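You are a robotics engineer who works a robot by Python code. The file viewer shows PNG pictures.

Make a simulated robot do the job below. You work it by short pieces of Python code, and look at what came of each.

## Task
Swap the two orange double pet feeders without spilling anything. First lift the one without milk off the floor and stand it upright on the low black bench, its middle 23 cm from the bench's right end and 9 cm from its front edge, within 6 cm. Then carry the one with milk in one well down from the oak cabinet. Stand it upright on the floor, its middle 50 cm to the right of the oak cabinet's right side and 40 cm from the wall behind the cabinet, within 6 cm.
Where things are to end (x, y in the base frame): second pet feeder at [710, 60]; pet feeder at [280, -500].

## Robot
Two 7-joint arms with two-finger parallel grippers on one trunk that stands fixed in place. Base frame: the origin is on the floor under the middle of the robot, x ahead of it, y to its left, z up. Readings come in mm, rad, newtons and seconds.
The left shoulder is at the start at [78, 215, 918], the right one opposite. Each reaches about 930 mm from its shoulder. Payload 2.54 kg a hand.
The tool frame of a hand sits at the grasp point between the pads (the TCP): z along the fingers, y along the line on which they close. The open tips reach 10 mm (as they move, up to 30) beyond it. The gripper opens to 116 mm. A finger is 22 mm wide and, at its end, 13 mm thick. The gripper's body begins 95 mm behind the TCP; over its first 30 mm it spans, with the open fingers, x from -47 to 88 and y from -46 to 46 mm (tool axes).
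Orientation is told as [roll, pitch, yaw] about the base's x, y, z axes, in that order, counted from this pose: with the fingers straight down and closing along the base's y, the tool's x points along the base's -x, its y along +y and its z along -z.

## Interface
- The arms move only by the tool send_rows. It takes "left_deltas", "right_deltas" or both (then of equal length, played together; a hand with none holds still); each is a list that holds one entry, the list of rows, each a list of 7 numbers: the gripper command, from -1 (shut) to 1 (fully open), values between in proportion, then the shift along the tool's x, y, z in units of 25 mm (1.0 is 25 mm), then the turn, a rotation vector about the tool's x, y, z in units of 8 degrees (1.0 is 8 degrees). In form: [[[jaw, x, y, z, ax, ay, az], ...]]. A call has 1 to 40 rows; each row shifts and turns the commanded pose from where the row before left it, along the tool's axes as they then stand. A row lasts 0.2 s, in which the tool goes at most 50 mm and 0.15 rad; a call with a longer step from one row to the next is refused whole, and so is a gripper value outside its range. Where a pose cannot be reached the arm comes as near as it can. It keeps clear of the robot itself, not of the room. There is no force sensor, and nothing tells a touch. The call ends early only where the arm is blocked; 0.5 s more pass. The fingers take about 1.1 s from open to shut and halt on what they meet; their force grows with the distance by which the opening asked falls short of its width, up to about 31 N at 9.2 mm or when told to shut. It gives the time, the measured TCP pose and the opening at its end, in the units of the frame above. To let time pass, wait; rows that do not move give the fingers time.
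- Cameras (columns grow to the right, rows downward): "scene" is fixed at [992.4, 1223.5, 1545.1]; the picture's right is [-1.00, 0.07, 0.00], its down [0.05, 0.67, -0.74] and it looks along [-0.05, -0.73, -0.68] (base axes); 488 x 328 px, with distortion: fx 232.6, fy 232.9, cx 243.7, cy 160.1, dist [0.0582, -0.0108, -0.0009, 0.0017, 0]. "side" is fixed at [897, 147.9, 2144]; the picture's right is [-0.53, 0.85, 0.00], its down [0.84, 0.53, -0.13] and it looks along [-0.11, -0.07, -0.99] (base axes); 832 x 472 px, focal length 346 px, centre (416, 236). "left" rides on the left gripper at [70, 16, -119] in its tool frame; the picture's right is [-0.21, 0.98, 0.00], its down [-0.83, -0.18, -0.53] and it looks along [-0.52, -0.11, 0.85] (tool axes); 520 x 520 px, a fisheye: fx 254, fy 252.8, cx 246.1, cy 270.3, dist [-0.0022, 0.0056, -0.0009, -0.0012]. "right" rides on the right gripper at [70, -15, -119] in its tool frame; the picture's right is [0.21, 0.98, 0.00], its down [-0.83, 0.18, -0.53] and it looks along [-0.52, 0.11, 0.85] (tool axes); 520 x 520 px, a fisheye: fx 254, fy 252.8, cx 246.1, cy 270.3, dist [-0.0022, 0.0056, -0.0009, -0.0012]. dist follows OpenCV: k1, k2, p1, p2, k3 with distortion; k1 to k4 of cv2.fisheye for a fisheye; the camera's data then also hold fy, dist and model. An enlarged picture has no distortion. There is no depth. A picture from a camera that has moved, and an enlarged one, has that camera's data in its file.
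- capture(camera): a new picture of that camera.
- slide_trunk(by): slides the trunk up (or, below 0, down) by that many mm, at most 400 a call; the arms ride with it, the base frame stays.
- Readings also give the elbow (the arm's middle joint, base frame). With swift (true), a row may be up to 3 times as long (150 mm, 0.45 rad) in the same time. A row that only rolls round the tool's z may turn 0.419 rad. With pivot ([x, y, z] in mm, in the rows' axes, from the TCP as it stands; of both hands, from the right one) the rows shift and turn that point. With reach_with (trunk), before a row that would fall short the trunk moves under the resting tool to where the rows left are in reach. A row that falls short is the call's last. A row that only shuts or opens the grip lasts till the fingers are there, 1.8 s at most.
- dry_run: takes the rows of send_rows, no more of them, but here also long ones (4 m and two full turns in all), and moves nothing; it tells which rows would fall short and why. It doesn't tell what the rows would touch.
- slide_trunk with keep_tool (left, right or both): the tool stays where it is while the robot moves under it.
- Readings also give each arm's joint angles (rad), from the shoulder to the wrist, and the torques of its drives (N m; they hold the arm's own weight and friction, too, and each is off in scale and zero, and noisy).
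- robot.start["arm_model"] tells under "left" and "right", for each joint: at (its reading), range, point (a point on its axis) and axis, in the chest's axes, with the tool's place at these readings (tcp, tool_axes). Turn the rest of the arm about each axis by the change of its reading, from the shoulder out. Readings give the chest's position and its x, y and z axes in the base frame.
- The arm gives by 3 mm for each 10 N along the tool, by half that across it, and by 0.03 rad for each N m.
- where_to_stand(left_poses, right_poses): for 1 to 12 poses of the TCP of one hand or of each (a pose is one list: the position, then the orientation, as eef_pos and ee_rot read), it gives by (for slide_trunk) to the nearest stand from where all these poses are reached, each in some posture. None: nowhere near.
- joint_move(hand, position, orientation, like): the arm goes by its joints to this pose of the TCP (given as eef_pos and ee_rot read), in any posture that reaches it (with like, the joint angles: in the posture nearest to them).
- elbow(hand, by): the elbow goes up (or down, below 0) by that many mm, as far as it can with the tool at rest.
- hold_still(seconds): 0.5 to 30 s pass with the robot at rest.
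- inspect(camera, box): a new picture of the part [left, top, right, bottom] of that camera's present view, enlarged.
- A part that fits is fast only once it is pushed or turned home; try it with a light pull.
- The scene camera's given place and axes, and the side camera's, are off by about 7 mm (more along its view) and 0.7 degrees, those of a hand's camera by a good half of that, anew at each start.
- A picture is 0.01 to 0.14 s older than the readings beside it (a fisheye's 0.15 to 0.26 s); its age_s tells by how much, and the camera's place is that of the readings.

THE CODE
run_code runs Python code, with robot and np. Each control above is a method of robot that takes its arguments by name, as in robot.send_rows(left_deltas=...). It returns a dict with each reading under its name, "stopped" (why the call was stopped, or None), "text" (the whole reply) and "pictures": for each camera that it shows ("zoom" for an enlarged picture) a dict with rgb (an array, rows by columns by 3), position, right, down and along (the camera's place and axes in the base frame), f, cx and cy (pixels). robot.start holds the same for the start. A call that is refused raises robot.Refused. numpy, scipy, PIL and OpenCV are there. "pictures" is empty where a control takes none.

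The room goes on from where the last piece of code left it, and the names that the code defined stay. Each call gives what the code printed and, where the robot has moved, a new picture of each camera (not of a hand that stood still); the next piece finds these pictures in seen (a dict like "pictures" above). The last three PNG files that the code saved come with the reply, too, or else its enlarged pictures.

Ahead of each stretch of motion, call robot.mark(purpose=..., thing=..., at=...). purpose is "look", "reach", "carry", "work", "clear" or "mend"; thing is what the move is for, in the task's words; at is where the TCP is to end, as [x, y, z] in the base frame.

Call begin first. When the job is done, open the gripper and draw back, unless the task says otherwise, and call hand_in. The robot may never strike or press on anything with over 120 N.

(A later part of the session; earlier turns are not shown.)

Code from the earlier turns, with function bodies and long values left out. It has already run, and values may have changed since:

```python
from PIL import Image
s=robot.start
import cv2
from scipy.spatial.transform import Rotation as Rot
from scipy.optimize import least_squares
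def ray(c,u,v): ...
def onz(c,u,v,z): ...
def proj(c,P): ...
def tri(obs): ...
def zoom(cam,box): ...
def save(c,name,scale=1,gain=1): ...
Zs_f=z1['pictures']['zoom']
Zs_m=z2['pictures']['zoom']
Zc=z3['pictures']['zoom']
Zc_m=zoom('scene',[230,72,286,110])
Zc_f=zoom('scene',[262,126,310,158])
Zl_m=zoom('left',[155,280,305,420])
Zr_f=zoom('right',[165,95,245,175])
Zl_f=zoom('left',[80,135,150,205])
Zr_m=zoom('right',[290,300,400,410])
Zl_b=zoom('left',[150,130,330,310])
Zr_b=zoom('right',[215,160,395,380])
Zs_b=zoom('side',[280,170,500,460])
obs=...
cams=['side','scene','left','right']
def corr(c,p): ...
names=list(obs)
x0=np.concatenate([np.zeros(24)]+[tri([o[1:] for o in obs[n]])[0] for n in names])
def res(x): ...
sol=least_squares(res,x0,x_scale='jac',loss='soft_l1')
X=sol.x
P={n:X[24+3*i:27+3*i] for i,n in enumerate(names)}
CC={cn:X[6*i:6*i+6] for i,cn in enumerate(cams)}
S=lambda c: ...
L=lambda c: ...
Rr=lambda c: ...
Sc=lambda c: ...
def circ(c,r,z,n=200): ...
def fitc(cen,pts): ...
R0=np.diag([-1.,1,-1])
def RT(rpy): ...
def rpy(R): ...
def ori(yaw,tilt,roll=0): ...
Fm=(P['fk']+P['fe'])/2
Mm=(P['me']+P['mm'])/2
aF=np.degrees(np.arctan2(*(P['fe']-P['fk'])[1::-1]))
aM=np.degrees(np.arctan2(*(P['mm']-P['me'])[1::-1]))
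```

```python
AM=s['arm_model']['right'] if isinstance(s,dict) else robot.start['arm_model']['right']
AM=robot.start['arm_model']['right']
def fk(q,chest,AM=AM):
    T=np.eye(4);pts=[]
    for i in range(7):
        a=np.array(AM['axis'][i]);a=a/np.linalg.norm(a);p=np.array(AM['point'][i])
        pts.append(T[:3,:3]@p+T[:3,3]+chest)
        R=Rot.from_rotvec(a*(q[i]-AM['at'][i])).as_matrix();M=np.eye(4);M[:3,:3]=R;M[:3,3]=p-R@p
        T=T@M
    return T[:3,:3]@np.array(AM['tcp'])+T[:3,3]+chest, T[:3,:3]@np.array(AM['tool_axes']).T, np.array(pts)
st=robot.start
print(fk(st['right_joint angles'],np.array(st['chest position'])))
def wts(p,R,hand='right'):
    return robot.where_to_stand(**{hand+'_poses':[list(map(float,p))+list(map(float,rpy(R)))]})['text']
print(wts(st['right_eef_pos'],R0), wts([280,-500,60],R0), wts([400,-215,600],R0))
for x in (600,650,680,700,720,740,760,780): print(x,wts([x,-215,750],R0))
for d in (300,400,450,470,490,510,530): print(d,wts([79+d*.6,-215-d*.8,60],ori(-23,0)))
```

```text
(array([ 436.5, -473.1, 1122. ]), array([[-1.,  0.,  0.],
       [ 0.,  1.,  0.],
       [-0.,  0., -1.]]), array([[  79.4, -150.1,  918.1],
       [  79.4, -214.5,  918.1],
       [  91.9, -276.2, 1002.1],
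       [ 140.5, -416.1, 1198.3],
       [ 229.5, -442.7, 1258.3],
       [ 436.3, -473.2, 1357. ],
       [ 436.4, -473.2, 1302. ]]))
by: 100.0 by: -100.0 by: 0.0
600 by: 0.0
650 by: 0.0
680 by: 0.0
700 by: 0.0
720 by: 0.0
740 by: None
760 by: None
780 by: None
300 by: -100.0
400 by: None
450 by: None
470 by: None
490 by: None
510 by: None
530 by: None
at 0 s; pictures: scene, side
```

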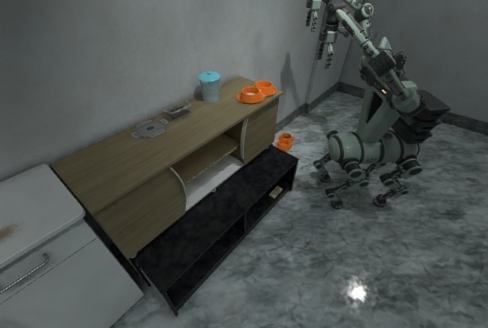

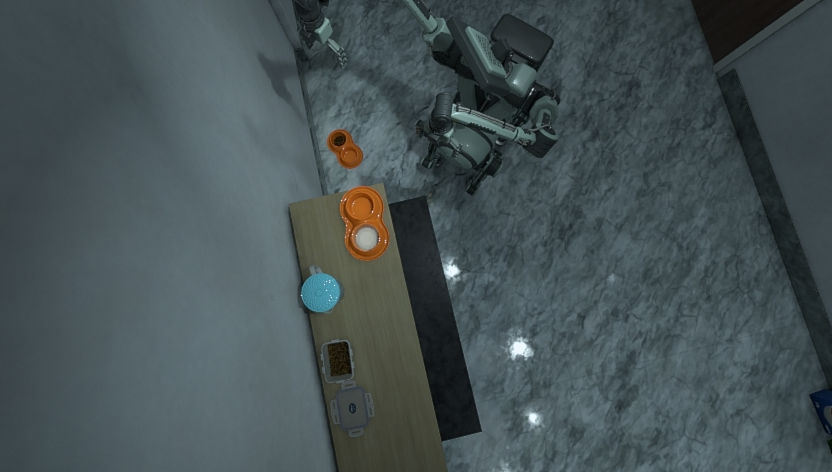

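```python
def rows_from(p,R,poses,jaws):
    rows=[]
    for (p2,R2),j in zip(poses,jaws):
        d=R.T@(np.array(p2)-p)/25; a=Rot.from_matrix(R.T@R2).as_rotvec()/np.radians(8)
        rows.append([float(j)]+list(map(float,d))+list(map(float,a))); p,R=np.array(p2),R2
    return rows
p0=np.array(st['right_eef_pos']);Rs=RT(st['right_ee_rot'])
for x in (720,740,750,760,770):
    r=robot.dry_run(right_deltas=[rows_from(p0,Rs,[([450,-400,900],R0),([x,-215,683],R0)],[1,1])])
    print(x,r['text'])
for tilt in (20,35):
    R=ori(aF-90,tilt); tcp=Fm+[0,0,-17]-28*R[:,2]
    r=robot.dry_run(right_deltas=[rows_from(p0,Rs,[([400,-520,700],ori(-23,10)),(tcp+[0,0,155],R),(tcp,R)],[1,1,1])])
    print(tilt,r['text'])
```

```text
720 right hand would fall short: row 2 (row 2: joint 1, 2 at its end (1 is at the shoulder); short by 82.0 mm and 0.0 rad; another posture of the arm reaches the last pose; with reach_with the robot looks for a place from which the rows are in reach)
740 right hand would fall short: row 2 (row 2: joint 1, 2 at its end (1 is at the shoulder); short by 100.0 mm and 0.0 rad; another posture of the arm reaches the last pose; with reach_with the robot looks for a place from which the rows are in reach)
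750 right hand would fall short: row 2 (row 2: joint 1, 2 at its end (1 is at the shoulder); short by 109.0 mm and 0.0 rad; another posture of the arm reaches the last pose; with reach_with the robot looks for a place from which the rows are in reach)
760 right hand would fall short: row 2 (row 2: joint 1, 2 at its end (1 is at the shoulder); short by 118.0 mm and 0.0 rad; another posture of the arm reaches the last pose; with reach_with the robot looks for a place from which the rows are in reach)
770 right hand would fall short: row 2 (row 2: joint 1, 2 at its end (1 is at the shoulder); short by 128.0 mm and 0.0 rad; another posture of the arm reaches the last pose; with reach_with the robot looks for a place from which the rows are in reach)
20 right hand would fall short: row 3 (row 3: the arm is stretched; short by 154.0 mm and 0.0 rad; no clear posture reaches the last pose from here; with reach_with the robot looks for a place from which the rows are in reach)
35 right hand would fall short: row 3 (row 3: the arm is stretched; short by 140.0 mm and 0.0 rad; the last pose is in reach with the trunk moved by -150.0 mm; with reach_with the robot looks for a place from which the rows are in reach)
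at 0 s; pictures: scene, side
```

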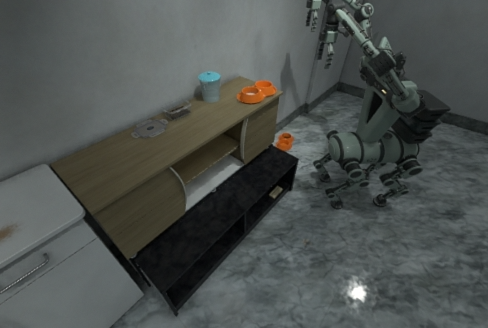

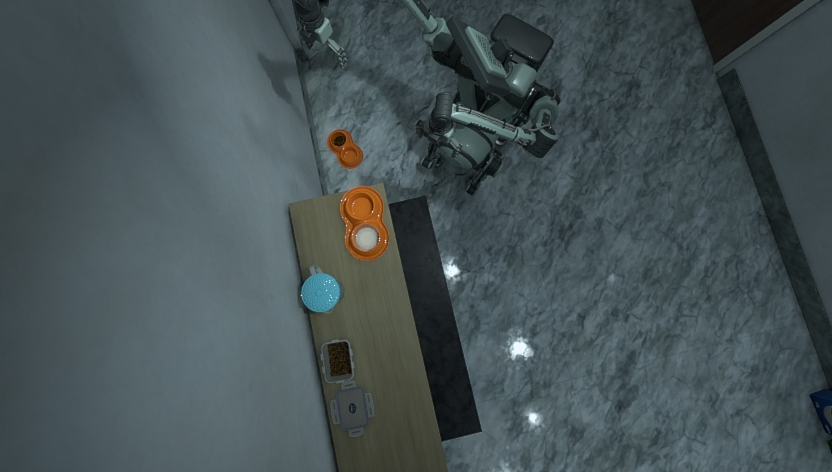

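```python
np.set_printoptions(precision=2,suppress=True,linewidth=200)
lo=np.array([r[0] for r in AM['range']]);hi=np.array([r[1] for r in AM['range']])
def chest(dz): return np.array([48.6,0.3,918.0+dz])
def ik(p,R,dz,q0,wm=1.0):
    mid=(lo+hi)/2
    def f(q):
        t,Rq,_=fk(q,chest(dz))
        m=np.minimum(q-lo,hi-q)
        return np.concatenate([(t-p),Rot.from_matrix(Rq@R.T).as_rotvec()*300,wm*np.maximum(0,0.35-m),0.02*(q-q0)])
    r=least_squares(f,np.clip(q0,lo+1e-3,hi-1e-3),bounds=(lo,hi))
    return r.x,np.linalg.norm(r.fun[:6])
def wd(p,R,dz): return np.linalg.norm(p-235*R[:,2]-(chest(dz)+[30,-215,0]))
def tcp_for(mid,R,sc=4,dc=17,tip=28):
    z=R[:,2]; h=np.array([z[0],z[1],0]); h/=np.linalg.norm(h)
    return np.array(mid)+sc*h-[0,0,dc]-tip*z
for tilt in (25,30,35,40):
    for roll in (0,-3,-6):
        R=ori(aF-90,tilt,roll);print(tilt,roll,R[:,2],'floor',round(wd(tcp_for(Fm,R),R,-155),1), [round(wd(tcp_for(Fm,ori(aF-90-dy,tilt,roll)),ori(aF-90-dy,tilt,roll),-155),1) for dy in (5,10,15)])
qs=np.array(st['right_joint angles'])
for tilt in (30,35):
  for name,mid,yaw,dz in (('floor',Fm,aF-90,-155),('bench',[710,60,410],-45,-155),('bench',[710,60,410],-35,-155),('bench',[700,45,410],-40,-155),('cab',Mm,aM-90,80),('cab',Mm,aM-90,130),('place',[280,-500,50],-45,-155),('place',[280,-500,50],-45,-80)):
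    R=ori(yaw,tilt);p=tcp_for(mid,R)
    for q0 in ([0.6,0.6,0,0.5,1.5,-0.5,0],[1.2,0.2,1.2,0.6,1.5,-1.2,0]):
        q,e=ik(p,R,dz,np.array(q0,float)); print(tilt,name,yaw,dz,round(wd(p,R,dz)),q,round(e,1),fk(q,chest(dz))[2][3].round())
```

```text
25 0 [ 0.39 -0.16 -0.91] floor 688.2 [np.float64(684.6), np.float64(681.6), np.float64(679.1)]
25 -3 [ 0.37 -0.21 -0.91] floor 683.1 [np.float64(680.3), np.float64(678.1), np.float64(676.6)]
25 -6 [ 0.35 -0.26 -0.9 ] floor 678.7 [np.float64(676.8), np.float64(675.5), np.float64(675.0)]
30 0 [ 0.46 -0.19 -0.87] floor 684.8 [np.float64(680.5), np.float64(676.8), np.float64(673.9)]
30 -3 [ 0.44 -0.24 -0.86] floor 679.6 [np.float64(676.1), np.float64(673.3), np.float64(671.4)]
30 -6 [ 0.42 -0.29 -0.86] floor 675.3 [np.float64(672.6), np.float64(670.8), np.float64(669.7)]
35 0 [ 0.53 -0.22 -0.82] floor 684.0 [np.float64(678.9), np.float64(674.7), np.float64(671.4)]
35 -3 [ 0.51 -0.27 -0.82] floor 678.7 [np.float64(674.5), np.float64(671.2), np.float64(668.8)]
35 -6 [ 0.49 -0.32 -0.81] floor 674.4 [np.float64(671.1), np.float64(668.7), np.float64(667.2)]
40 0 [ 0.59 -0.25 -0.77] floor 685.7 [np.float64(680.1), np.float64(675.3), np.float64(671.6)]
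40 -3 [ 0.57 -0.3  -0.76] floor 680.5 [np.float64(675.7), np.float64(671.8), np.float64(669.0)]
40 -6 [ 0.55 -0.34 -0.76] floor 676.1 [np.float64(672.2), np.float64(669.2), np.float64(667.4)]
30 floor -22.78180849812688 -155 685 [ 0.18  0.66 -0.03  0.39  1.48 -0.42 -0.89] 0.0 [ 148. -428.  494.]
30 floor -22.78180849812688 -155 685 [ 0.23  0.53  0.68  0.39  0.85 -0.55 -1.01] 0.0 [ 163. -401.  478.]
30 bench -45 -155 668 [ 1.31 -0.26 -1.56  0.63  0.84 -1.5   1.76] 0.0 [ 400. -104.  678.]
30 bench -45 -155 668 [ 1.31 -0.26 -1.56  0.63  0.83 -1.5   1.76] 0.0 [ 400. -104.  677.]
30 bench -35 -155 647 [ 1.3  -0.16 -1.56  0.83  0.81 -1.47  1.68] 0.0 [ 409. -140.  672.]
30 bench -35 -155 647 [ 1.3  -0.16 -1.55  0.83  0.8  -1.48  1.68] 0.0 [ 409. -140.  671.]
30 bench -40 -155 641 [ 1.3  -0.13 -1.56  0.88  0.81 -1.53  1.77] 0.0 [ 411. -150.  671.]
30 bench -40 -155 641 [ 1.29 -0.13 -1.54  0.88  0.8  -1.53  1.76] 0.0 [ 410. -150.  669.]
30 cab -47.45694864293865 80 680 [ 1.65 -0.05 -1.21  0.48  0.78 -1.66  1.26] 0.0 [ 426. -177. 1031.]
30 cab -47.45694864293865 80 680 [ 1.64 -0.06 -1.2   0.48  0.76 -1.66  1.26] 0.0 [ 426. -177. 1031.]
30 cab -47.45694864293865 130 674 [ 1.51 -0.04 -1.05  0.56  0.57 -1.66  1.28] 0.0 [ 428. -184. 1038.]
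30 cab -47.45694864293865 130 674 [ 1.51 -0.04 -1.03  0.56  0.55 -1.66  1.28] 0.0 [ 428. -183. 1036.]
30 place -45 -155 550 [-0.42  0.04  0.53  1.42  0.11 -0.57  0.3 ] 0.0 [ -47. -240.  437.]
30 place -45 -155 550 [-0.35 -0.05  0.66  1.42  0.15 -0.59  0.08] 0.0 [ -27. -209.  429.]
30 place -45 -80 619 [-0.22  0.    0.69  1.04  0.2  -0.36 -0.03] 0.0 [  18. -229.  493.]
30 place -45 -80 619 [-0.16 -0.05  0.83  1.04  0.27 -0.37 -0.25] 0.0 [  35. -211.  490.]
35 floor -22.78180849812688 -155 684 [ 0.14  0.61  0.13  0.4   1.58 -0.39 -1.11] 0.0 [ 137. -418.  484.]
35 floor -22.78180849812688 -155 684 [ 0.21  0.49  0.78  0.4   0.97 -0.52 -1.21] 0.0 [ 154. -392.  470.]
35 bench -45 -155 667 [ 1.28 -0.29 -1.56  0.64  0.73 -1.53  1.8 ] 0.0 [395. -96. 670.]
35 bench -45 -155 667 [ 1.28 -0.29 -1.56  0.64  0.73 -1.53  1.8 ] 0.0 [395. -96. 669.]
35 bench -35 -155 643 [ 1.27 -0.17 -1.56  0.86  0.7  -1.5   1.73] 0.0 [ 405. -137.  663.]
35 bench -35 -155 643 [ 1.27 -0.17 -1.55  0.86  0.69 -1.51  1.72] 0.0 [ 405. -137.  662.]
35 bench -40 -155 639 [ 1.27 -0.14 -1.56  0.9   0.7  -1.56  1.8 ] 0.0 [ 407. -144.  661.]
35 bench -40 -155 639 [ 1.26 -0.14 -1.55  0.9   0.69 -1.57  1.8 ] 0.0 [ 406. -144.  660.]
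35 cab -47.45694864293865 80 670 [ 1.64 -0.01 -1.33  0.62  0.81 -1.66  1.36] 0.0 [ 427. -193. 1028.]
35 cab -47.45694864293865 80 670 [ 1.64 -0.01 -1.33  0.62  0.8  -1.66  1.35] 0.0 [ 427. -193. 1027.]
35 cab -47.45694864293865 130 665 [ 1.51  0.   -1.18  0.67  0.61 -1.66  1.37] 0.0 [ 428. -197. 1034.]
35 cab -47.45694864293865 130 665 [ 1.5  -0.   -1.17  0.67  0.6  -1.66  1.36] 0.0 [ 428. -196. 1033.]
35 place -45 -155 554 [-0.39 -0.05  0.62  1.4   0.1  -0.45  0.17] 0.0 [ -40. -208.  433.]
35 place -45 -155 554 [-0.39 -0.05  0.62  1.4   0.1  -0.45  0.16] 0.0 [ -39. -208.  433.]
35 place -45 -80 625 [-0.26  0.61 -0.57  1.    2.5   0.49 -1.02] 0.0 [  18. -405.  550.]
35 place -45 -80 625 [-0.19 -0.05  0.8   1.    0.37 -0.23 -0.31] 0.0 [  26. -210.  491.]
at 0 s; pictures: none, as the robot has not moved
```

```python
Zs_r=zoom('side',[300,40,520,210]); Zr_t=zoom('right',[60,170,200,330])
im=np.clip(Zs_r['rgb']*1.6,0,255).astype(np.uint8).copy()
def draw(im,c,pts,col,closed=False):
    uv=proj(c,pts); cv2.polylines(im,[np.round(uv*8).astype(np.int32)],closed,col,1,cv2.LINE_AA,3)
for k in (-1,1):
    draw(im,S(Zs_r),circ(np.array([280,-500])+k*60.5*np.array([.707,.707]),83,0),(255,255,0))
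for x in range(0,600,100): draw(im,S(Zs_r),np.array([[x,-800,0],[x,100,0]]),(0,255,0) if x else (255,0,0))
for y in range(-800,200,100): draw(im,S(Zs_r),np.array([[0,y,0],[500,y,0]]),(0,255,0) if y else (255,0,0))
Image.fromarray(im).resize((1664,944)).save('a.png'); save(Zr_t,'b.png',2,2)
r=robot.dry_run(right_deltas=[rows_from(p0,Rs,[([400,-520,700],ori(-23,10))],[1])]); print({k:v for k,v in r.items() if k!='pictures'})
```

```text
{'stopped': None, 'text': 'every row is in reach', 'every row is in reach': ''}
at 0 s; pictures: scene, side, a.png, b.png
```

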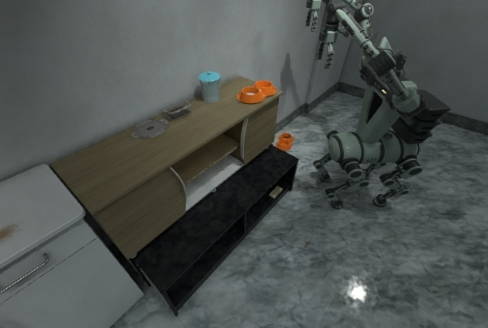

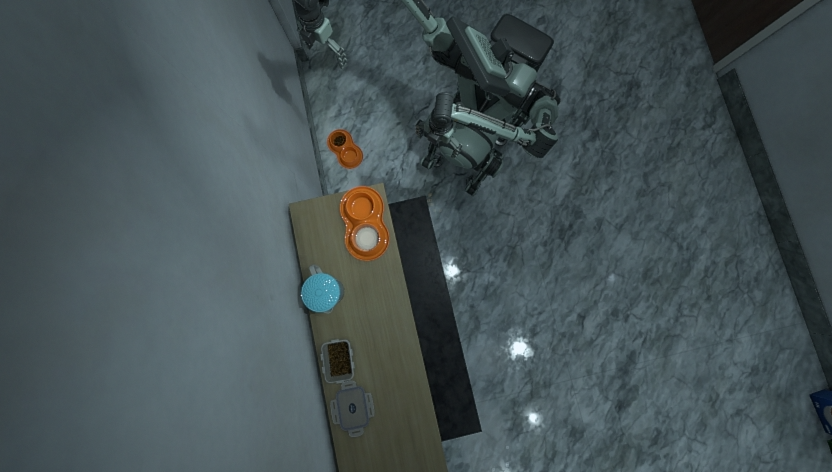

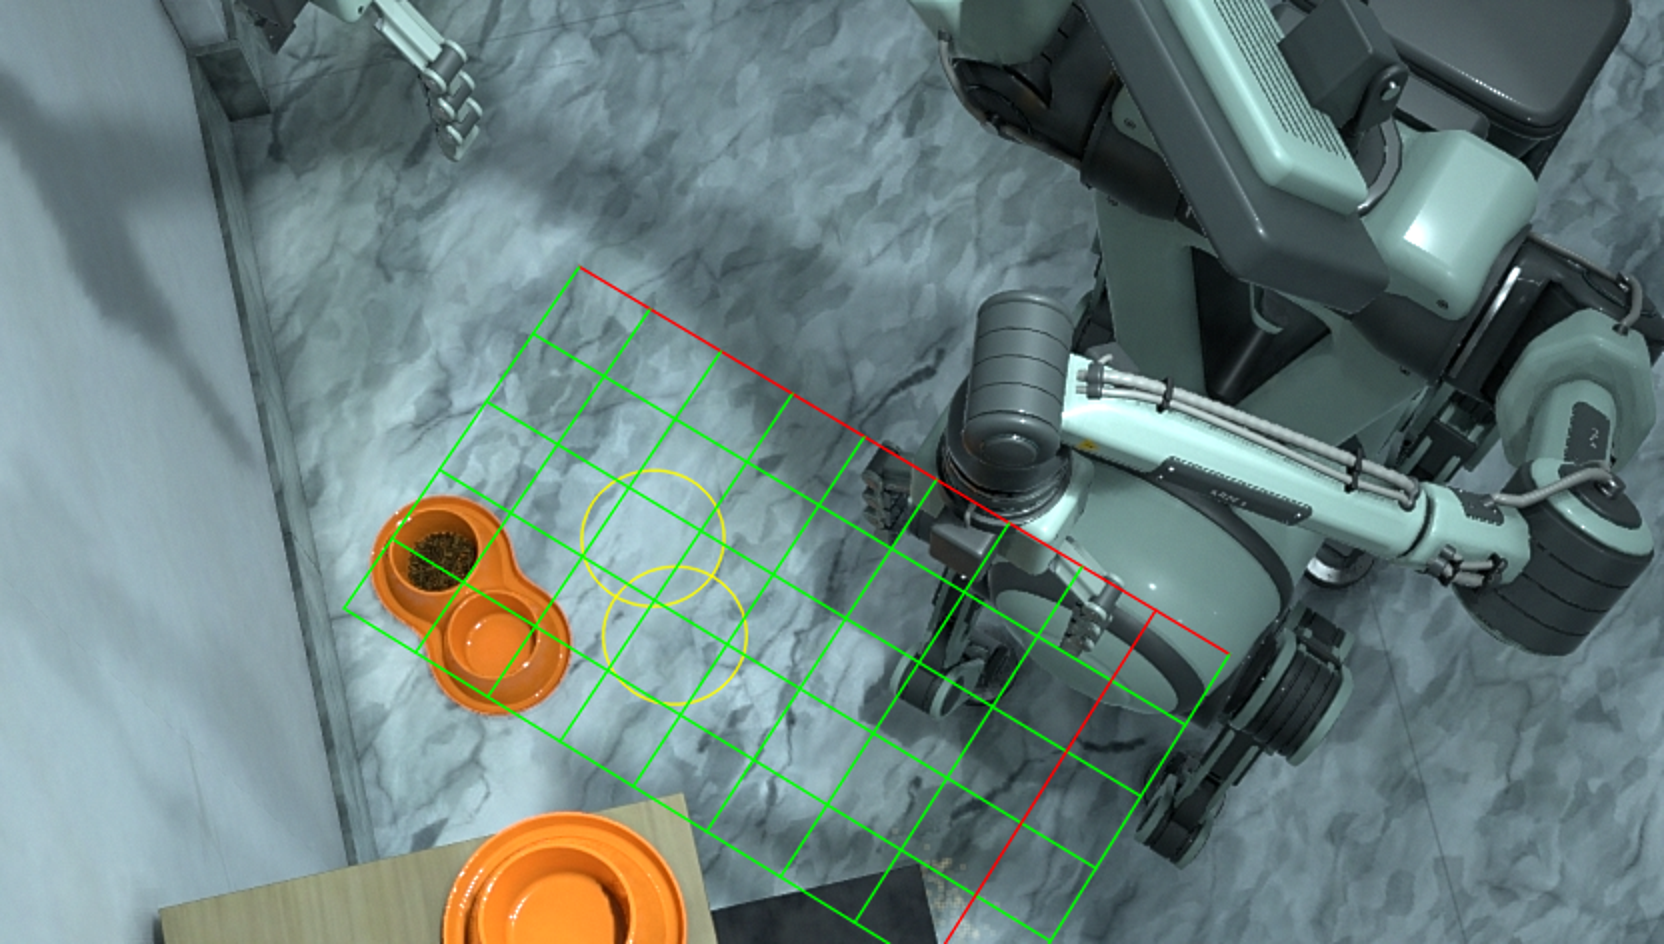

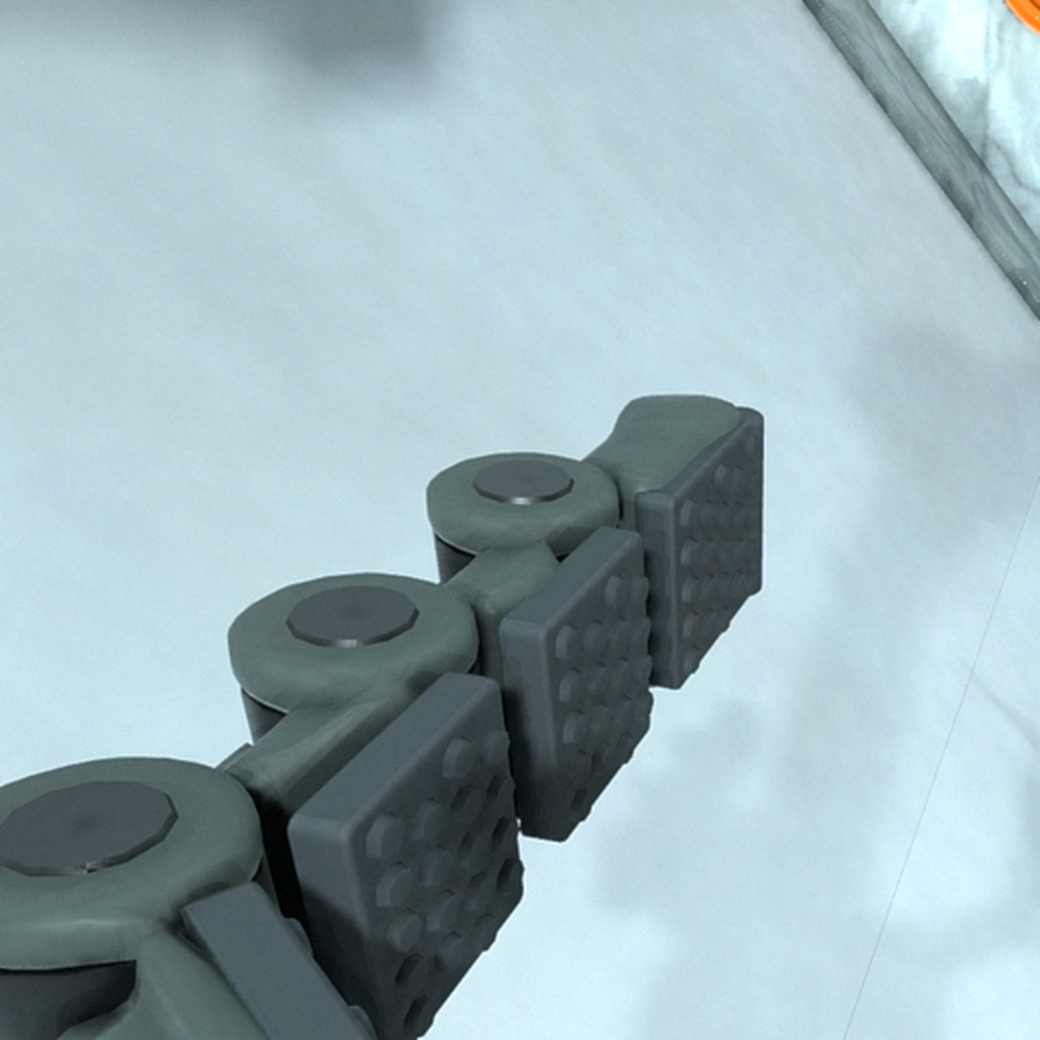

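```python
def tool_pt(c,u,v,p,R,axis,val):
    o,d=ray(c,u,v); o=R.T@(o-p); d=R.T@d; return o+d*(val-o[axis])/d[axis]
for uv in ((763,412),(762,590),(672,495),(682,686),(640,535),(548,622),(565,841)):
    print(tool_pt(Rr(Zr_t),uv[0]/2,uv[1]/2,p0,Rs,1,-58))
RF=ori(aF-90,30); gF=tcp_for(Fm,RF); print(gF)
preF=gF-50*RF[:,2]+[0,0,45]
robot.mark(purpose='reach',thing='pet feeder without milk',at=[float(v) for v in gF])
st=robot.slide_trunk(by=-155); print(st['text'])
def cur(st,h='right'): return np.array(st[h+'_eef_pos']),RT(st[h+'_ee_rot'])
p0,Rs=cur(st)
RB=ori(-45,30); gB=tcp_for([710,60,410],RB)
way=[([400,-580,500],ori(-15,20)),(preF,RF),(gF,RF),(gF+[0,0,100],RF),([400,-400,450],ori(-30,30)),([520,-120,520],ori(-40,30)),(gB+[0,0,60],RB),(gB,RB)]
print(robot.dry_run(right_deltas=[rows_from(p0,Rs,way,[0]*len(way))])['text'])
```

```text
[ 10.73 -58.    13.77]
[-12.26 -58.    14.23]
[ 12.59 -58.   -12.  ]
[ -9.55 -58.   -10.83]
[ 12.1  -58.   -19.25]
[ 13.2  -58.   -36.17]
[ -8.22 -58.   -36.62]
[ 410.59 -667.9    56.75]
t: 2.5
left_eef_pos: [479.9, -19.6, 915.8]
left_ee_rot: [0.0, -0.001, -0.001]
left_finger_gap: 116.0
left_joint angles: [2.293, 0.15, -1.496, 1.117, 2.183, -2.011, 1.136]
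left_joint torques: [14.36, 3.29, 4.83, -3.65, -0.19, 0.05, 0.13]
left_elbow: [338.1, 246.3, 996.9]
right_eef_pos: [434.9, -474.9, 966.7]
right_ee_rot: [0.0, 0.0, -0.001]
right_finger_gap: 115.9
right_joint angles: [-0.148, 2.512, 0.262, 1.019, 2.414, -2.011, -0.145]
right_joint torques: [10.44, 9.55, 3.89, -5.13, 0.01, 0.07, 0.03]
right_elbow: [138.3, -414.8, 1044.8]
trunk travel left (down, up): [0.0, 289.0]
chest position: [48.2, -0.2, 763.2]
chest axes: [[1.0, 0.0, -0.0001], [0.0, 1.0, 0.0001], [0.0001, -0.0001, 1.0]]
every row is in reach
at 2 s; pictures: scene, right, left, side
```

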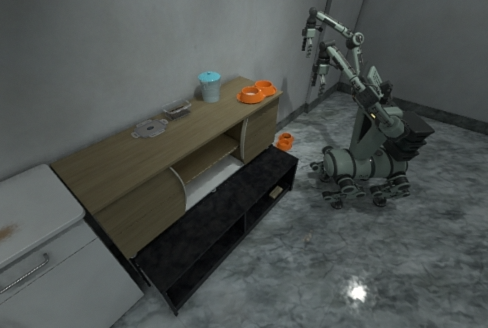

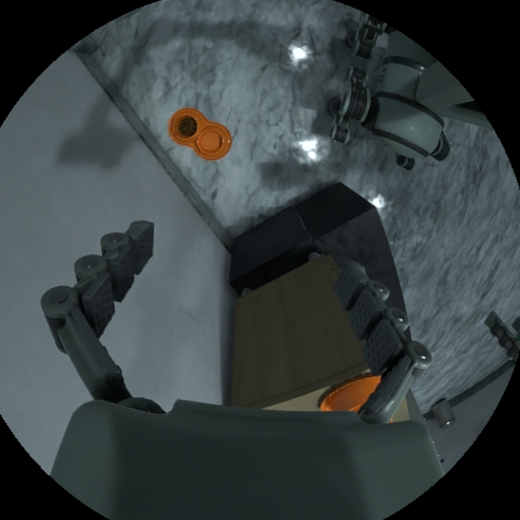

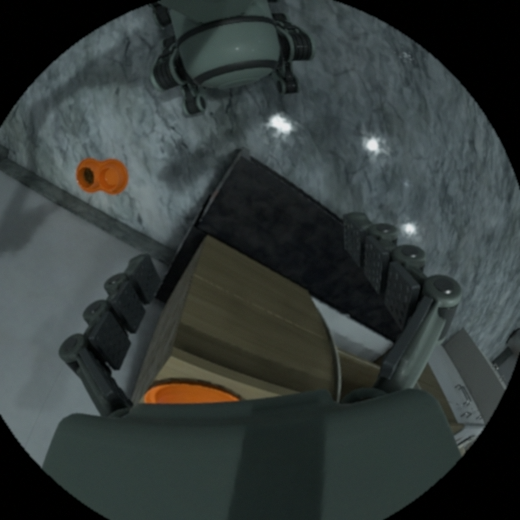

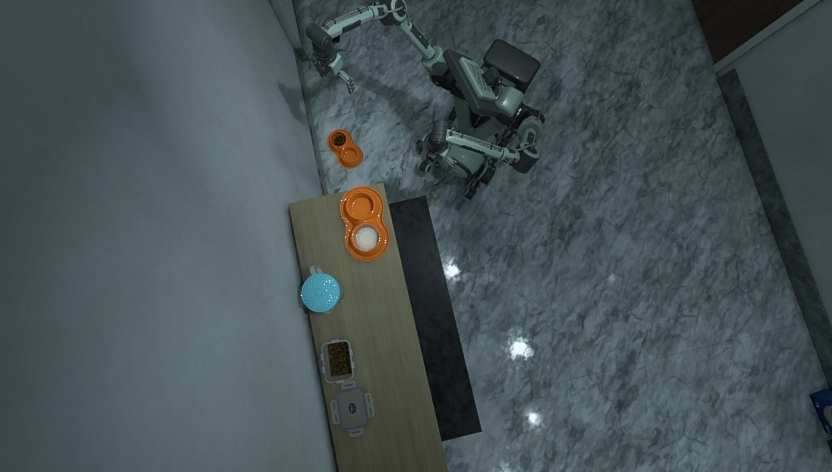

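```python
from scipy.interpolate import PchipInterpolator, CubicSpline
def path(p,R,way,n,ramp=0.25):
    Ps=np.array([p]+[np.array(w[0],float) for w in way]); Rl=[R]+[w[1] for w in way]
    E=np.unwrap(np.array([rpy(r) for r in Rl]),axis=0)
    d=np.hypot(np.linalg.norm(np.diff(Ps,axis=0),axis=1),200*np.linalg.norm(np.diff(E,axis=0),axis=1))
    t=np.concatenate([[0],np.cumsum(d)]);t/=t[-1]
    fp=PchipInterpolator(t,Ps);fe=PchipInterpolator(t,E)
    x=(np.arange(n)+.5)/n; v=np.sin(np.pi/2*np.minimum(1,np.minimum(x,1-x)/ramp))**1.3
    ss=np.cumsum(v)/v.sum()
    return [(fp(u),RT(fe(u))) for u in ss]
def mk(st,way,n,jaw,h='right',ramp=0.25):
    p,R=cur(st,h); ps=path(p,R,way,n,ramp)
    jaws=jaw if hasattr(jaw,'__len__') else [jaw]*n
    rows=rows_from(p,R,ps,jaws); a=np.array(rows)
    print('max step',(np.linalg.norm(a[:,1:4],axis=1).max()*25).round(1),'mm',np.radians(np.linalg.norm(a[:,4:],axis=1).max()*8).round(3),'rad')
    return rows,ps
def show(st):
    print(st['stopped'],{k:v for k,v in st.items() if k.startswith('right') or k in('t','chest position','trunk travel left (down, up)')})
JO=68/58-1
n=26
rows,ps=mk(st,[([405,-570,520],ori(-14,18)),(preF,RF)],n,list(np.interp(np.arange(n),[0,8,16],[1,1,JO])))
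d=robot.dry_run(right_deltas=[rows])['text'];print(d)
if d.startswith('every'):
    st=robot.send_rows(right_deltas=[rows]);show(st);print(preF,rpy(RF))
```

```text
max step 41.1 mm 0.037 rad
every row is in reach
None {'t': 7.9, 'right_eef_pos': [387.7, -657.1, 145.7], 'right_ee_rot': [0.004, -0.523, -0.4], 'right_finger_gap': 68.5, 'right_joint angles': [0.237, 1.244, -1.251, 1.105, 0.682, -0.051, 1.131], 'right_joint torques': [6.36, 15.64, 4.77, -0.98, 0.03, 0.32, -0.03], 'right_elbow': [115.0, -542.5, 638.5], "right joints allow a turn about the tool's z of": [4.887, -6.283], 'trunk travel left (down, up)': [0.0, 289.0], 'chest position': [47.9, 0.5, 763.2]}
[ 387.54 -658.22  145.05] [ 0.   -0.52 -0.4 ]
at 8 s; pictures: scene, right, side
```

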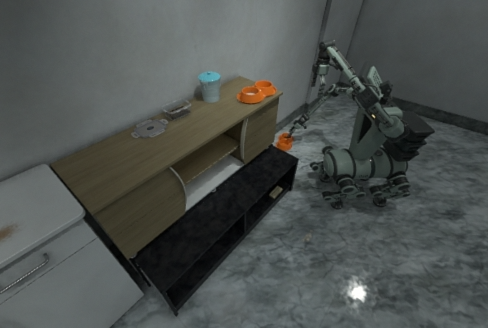

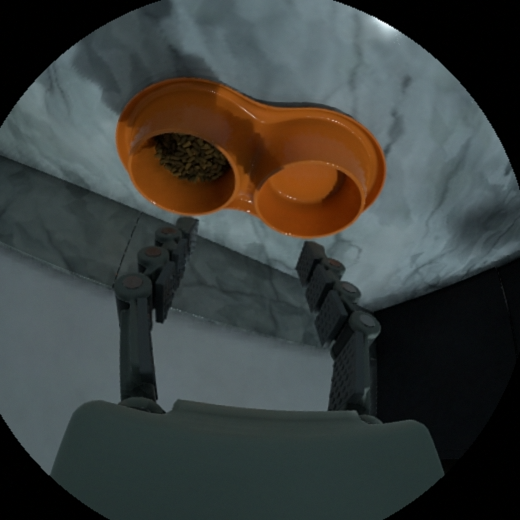

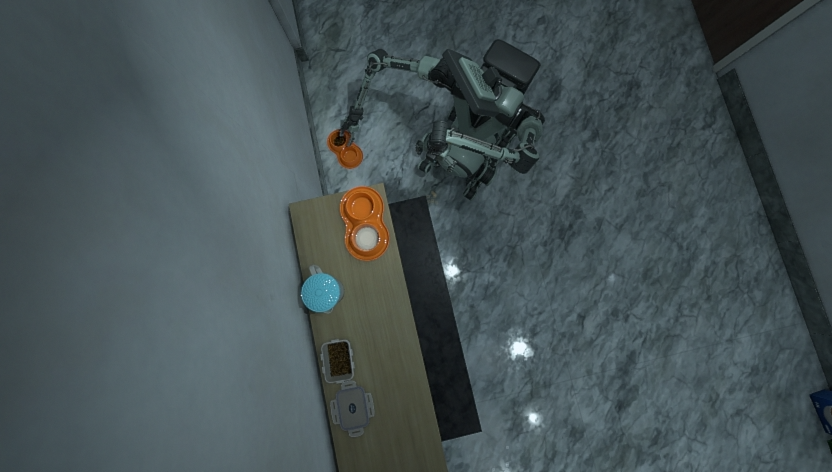

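```python
def HC(c,st,h='right'):
    p,R=cur(st,h); M=R@R0.T
    return corr(c,np.concatenate([M@CC[h][:3],M@CC[h][3:]]))
Zh=zoom('right',[110,40,400,300]); Zh_c=HC(Zh,st)
def overlay(c,cens,name,z0=0,gain=1.7,sc=2):
    im=cv2.resize(np.clip(c['rgb']*gain,0,255).astype(np.uint8),None,fx=sc,fy=sc,interpolation=cv2.INTER_CUBIC)
    c2=dict(c);c2['f']=c['f']*sc;c2['cx']=c['cx']*sc;c2['cy']=c['cy']*sc
    if 'fy' in c: c2['fy']=c['fy']*sc
    for k in cens:
        draw(im,c2,circ(k,49,k[2]),(0,255,255))
    Image.fromarray(im).save(name)
overlay(Zh_c,[P['fk'],P['fe']],'a.png')
Zt=zoom('right',[160,190,350,330]); save(Zt,'b.png',2,2.5)
```

```text
at 8 s; pictures: a.png, b.png
```

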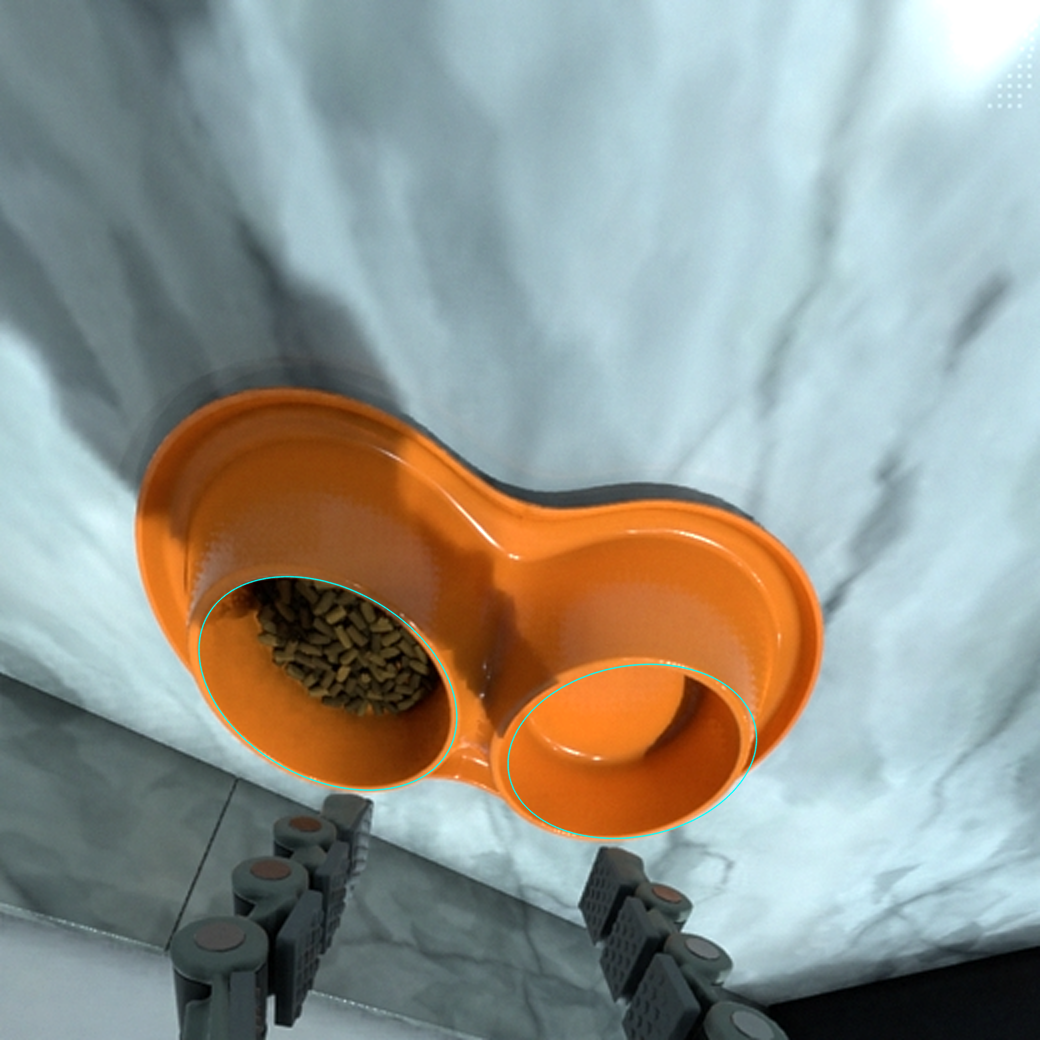

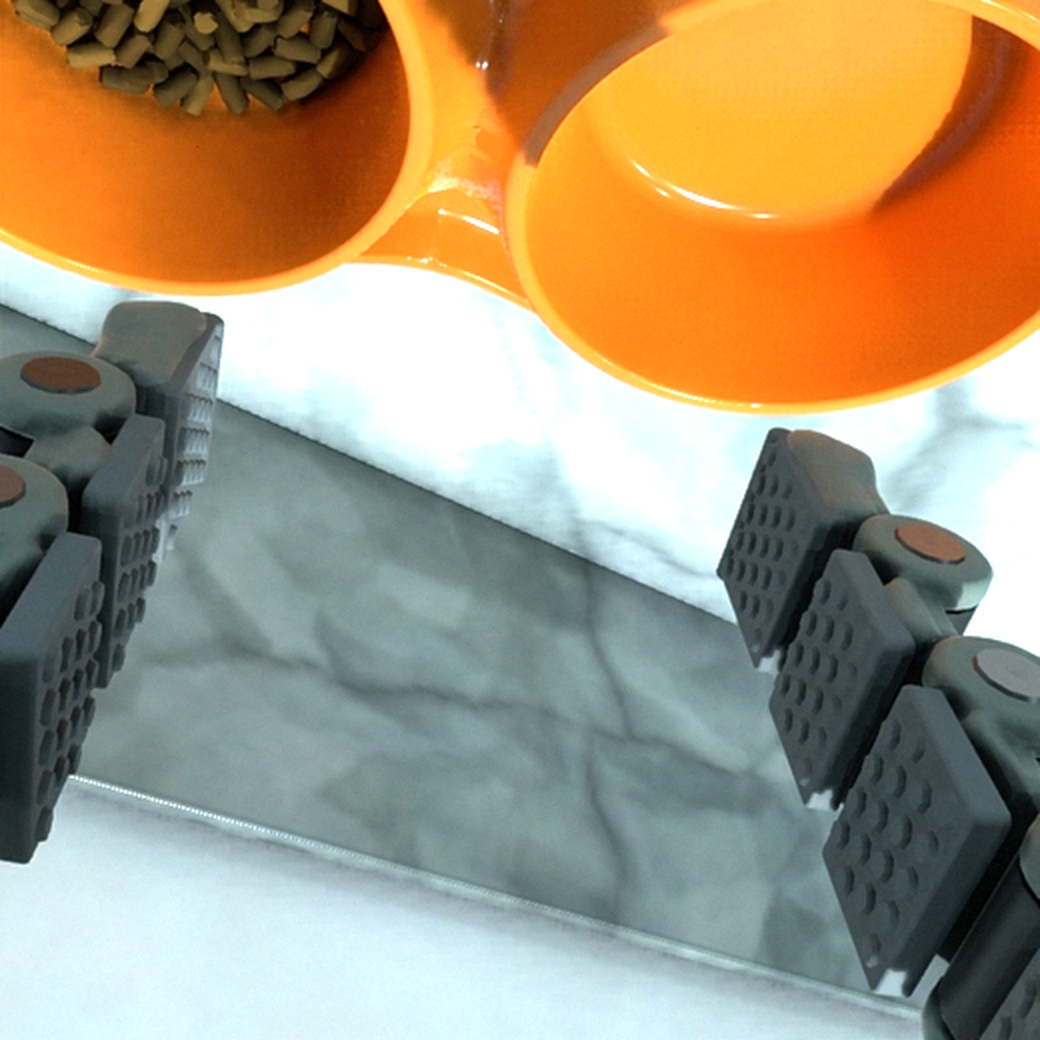

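```python
p,R=cur(st)
for uv,sg in (((772,430),1),((718,575),1),((222,320),-1),((756,668),1),((812,548),1)):
    print(tool_pt(HC(Zt,st),uv[0]/2,uv[1]/2,p,R,1,sg*34.5), tool_pt(HC(Zt,st),uv[0]/2,uv[1]/2,p,R,0,11 if uv[1] in(430,320,548) else -11))
def fitrim(c,pts,z,c0,r=None):
    Q=np.array([onz(c,u/2,v/2,z)[:2] for u,v in pts])
    s_=least_squares(lambda x:np.linalg.norm(Q-x[:2],axis=1)-(x[2] if r is None else r),[c0[0],c0[1],49.])
    return s_.x,s_.fun
a=fitrim(Zh_c,[(198,640),(290,575),(450,710),(365,785),(260,747),(390,608)],49.5,P['fk']);b=fitrim(Zh_c,[(502,760),(650,668),(742,735),(610,835),(560,686),(700,804)],49.5,P['fe'])
print(a,b,np.linalg.norm(a[0][:2]-b[0][:2]),np.degrees(np.arctan2(*(b[0]-a[0])[1::-1])),(a[0]+b[0])/2,Fm)
```

```text
[11.86 34.5  25.04] [11.   35.26 27.15]
[-9.61 34.5  24.9 ] [-11.    35.39  27.4 ]
[  8.36 -34.5   33.62] [ 11.   -33.75  27.16]
[-7.92 34.5   1.78] [-11.    36.52   6.5 ]
[ 9.6  34.5   0.18] [11.   33.32 -2.55]
(array([ 394.17, -727.76,   47.67]), array([ 0.22, -0.47, -0.52,  0.37, -0.29,  0.7 ])) (array([ 442.09, -619.81,   47.12]), array([ 0.15, -0.13,  0.78,  0.34, -0.28, -0.86])) 118.10506504653279 66.06401441056558 [ 418.13 -673.79   47.39] [ 419.81 -671.77   49.5 ]
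at 8 s; pictures: none, as the robot has not moved
```

```python
Fm2=np.array([419.4,-674.3,48.5]); RF=ori(-23.7,30); gF=tcp_for(Fm2,RF,sc=4,dc=18.5,tip=30); print(gF,wd(gF,RF,-155))
rows,ps=mk(st,[(gF-22*RF[:,2]+[0,0,8],RF),(gF,RF)],8,JO,ramp=0.4)
d=robot.dry_run(right_deltas=[rows])['text'];print(d)
if d.startswith('every'):
    st=robot.send_rows(right_deltas=[rows]);show(st)
    Zh=zoom('right',[90,90,410,350]); overlay(HC(Zh,st),[Fm2+k*60*RF[:,1] for k in(-1,1)],'a.png')
```

```text
[ 409.33 -669.88   55.98] 685.3676293229455
max step 17.4 mm 0.005 rad
every row is in reach
None {'t': 9.8, 'right_eef_pos': [410.0, -670.4, 56.7], 'right_ee_rot': [-0.003, -0.526, -0.409], 'right_finger_gap': 68.5, 'right_joint angles': [0.492, 0.817, -1.888, 0.38, 0.702, 0.272, 1.506], 'right_joint torques': [8.58, 13.1, 1.22, -4.61, 0.31, 0.04, -0.08], 'right_elbow': [191.2, -456.8, 535.3], "right joints allow a turn about the tool's z of": [1.571, -5.061], 'trunk travel left (down, up)': [0.0, 289.0], 'chest position': [47.9, 0.5, 763.3]}
at 10 s; pictures: scene, right, side, a.png
```

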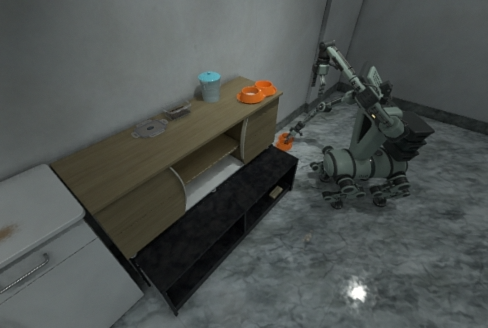

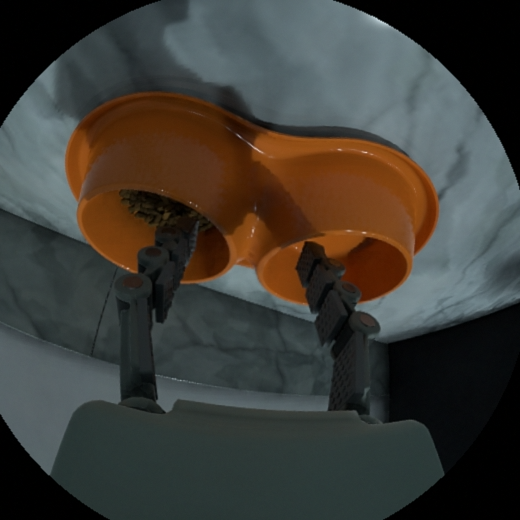

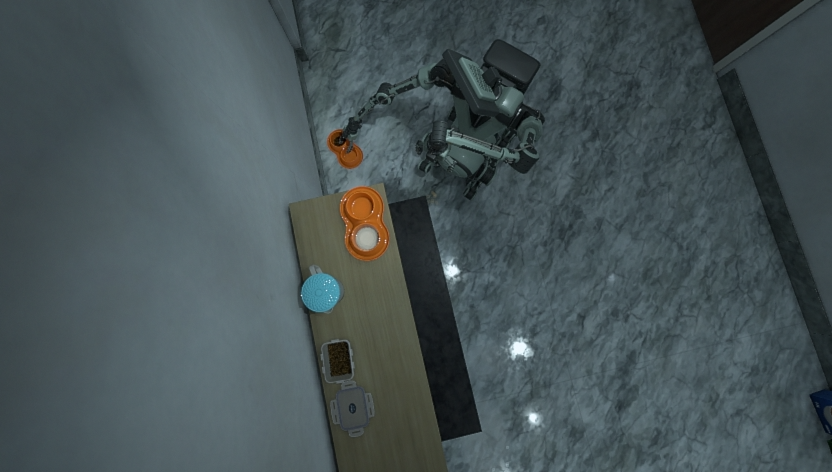

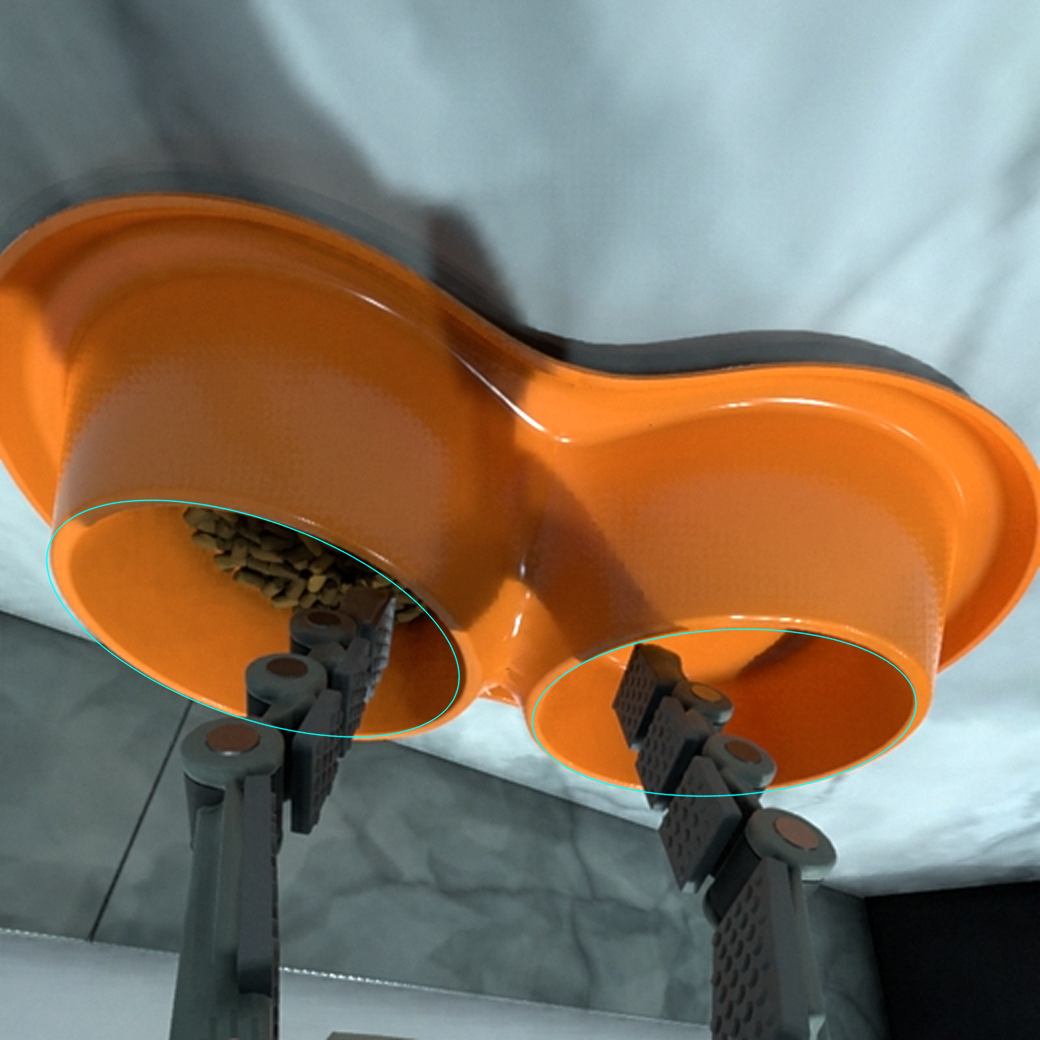

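```python
Zopen=Zh
st=robot.send_rows(right_deltas=[[[-1,0,0,0,0,0,0]]]);show(st)
Zg=zoom('right',[90,90,410,350]); overlay(HC(Zg,st),[Fm2+k*60*RF[:,1] for k in(-1,1)],'a.png'); stG=st
```

```text
None {'t': 10.8, 'right_eef_pos': [409.8, -670.3, 56.5], 'right_ee_rot': [-0.004, -0.526, -0.409], 'right_finger_gap': 33.8, 'right_joint angles': [0.492, 0.819, -1.885, 0.382, 0.703, 0.271, 1.504], 'right_joint torques': [9.1, 13.04, 1.03, -4.88, 0.3, 0.07, 0.01], 'right_elbow': [191.2, -456.8, 535.3], "right joints allow a turn about the tool's z of": [1.571, -5.061], 'trunk travel left (down, up)': [0.0, 289.0], 'chest position': [47.9, 0.5, 763.2]}
at 11 s; pictures: scene, right, side, a.png
```

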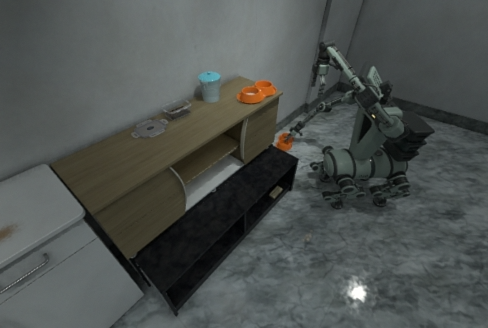

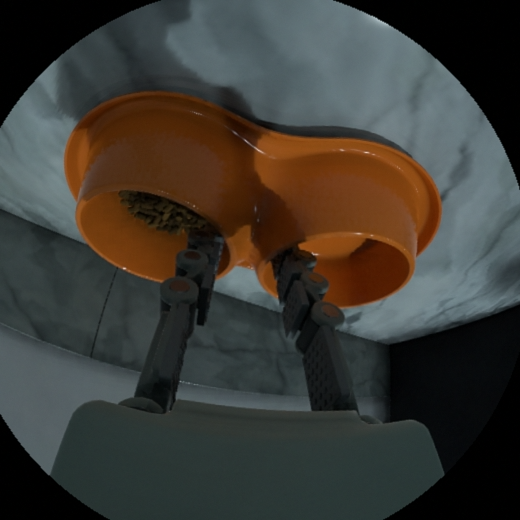

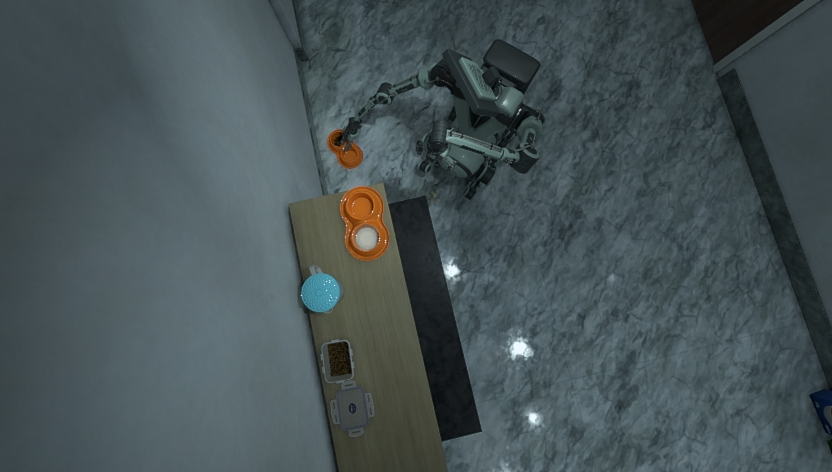

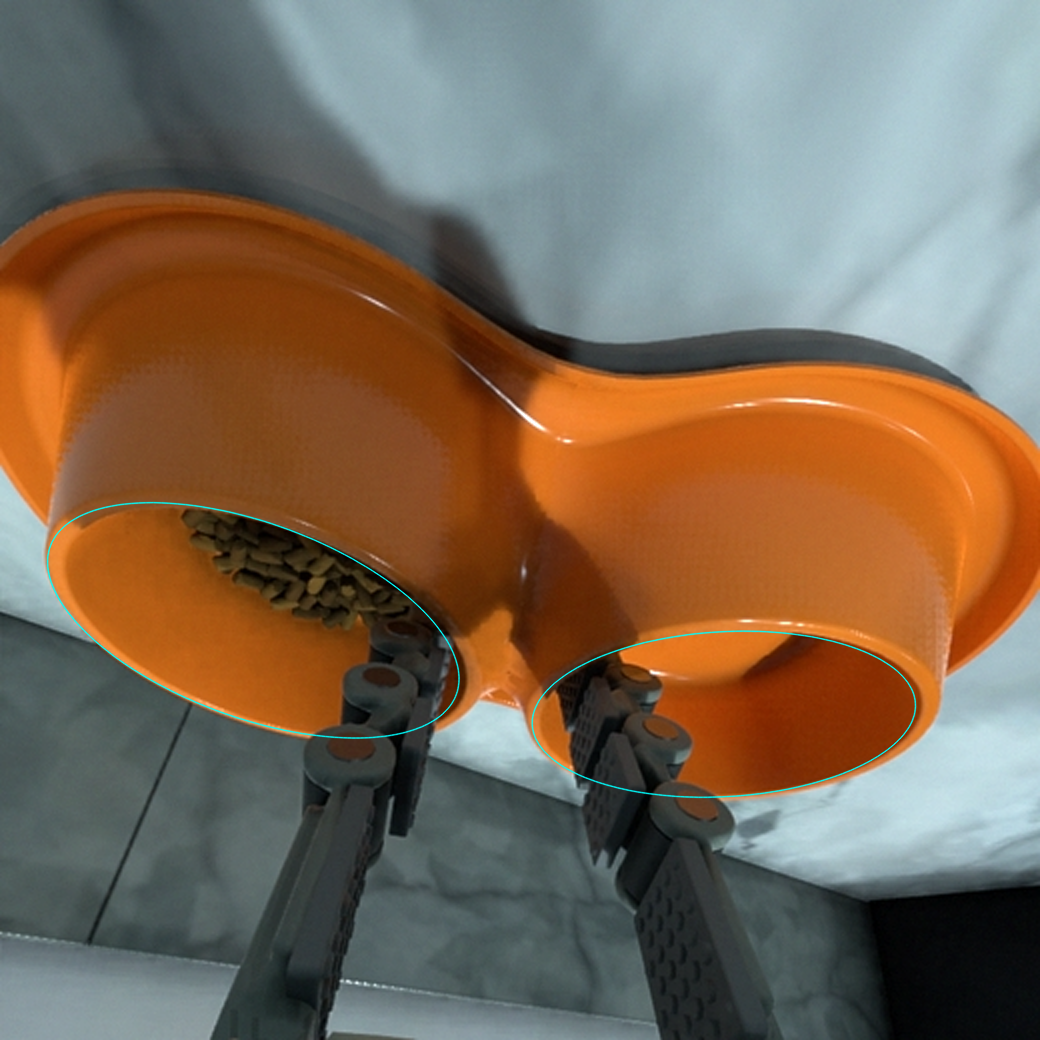

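```python
robot.mark(purpose='carry',thing='pet feeder without milk',at=[float(v) for v in gB])
p,R=cur(st)
rows,ps=mk(st,[(p+[0,0,30],R),(p+[-3,8,75],R)],6,-1,ramp=0.45)
st=robot.send_rows(right_deltas=[rows]);show(st)
Zu=zoom('right',[90,90,410,350])
a=np.clip(Zg['rgb']*1.7,0,255).astype(np.uint8);b=np.clip(Zu['rgb']*1.7,0,255).astype(np.uint8)
Image.fromarray(np.hstack([a,b,(a//2+b//2)])).save('a.png')
save(zoom('scene',[262,112,318,158]),'b.png',2,1.3)
```

```text
max step 19.8 mm 0.0 rad
None {'t': 12.5, 'right_eef_pos': [407.6, -661.6, 132.5], 'right_ee_rot': [-0.006, -0.522, -0.408], 'right_finger_gap': 0.1, 'right_joint angles': [0.421, 1.178, -1.475, 0.991, 0.71, -0.023, 1.18], 'right_joint torques': [8.22, 14.27, 3.84, -2.16, 0.13, 0.4, 0.01], 'right_elbow': [143.2, -531.1, 625.6], "right joints allow a turn about the tool's z of": [2.793, -6.283], 'trunk travel left (down, up)': [0.0, 289.0], 'chest position': [47.9, 0.5, 763.2]}
at 13 s; pictures: scene, right, side, a.png, b.png
```

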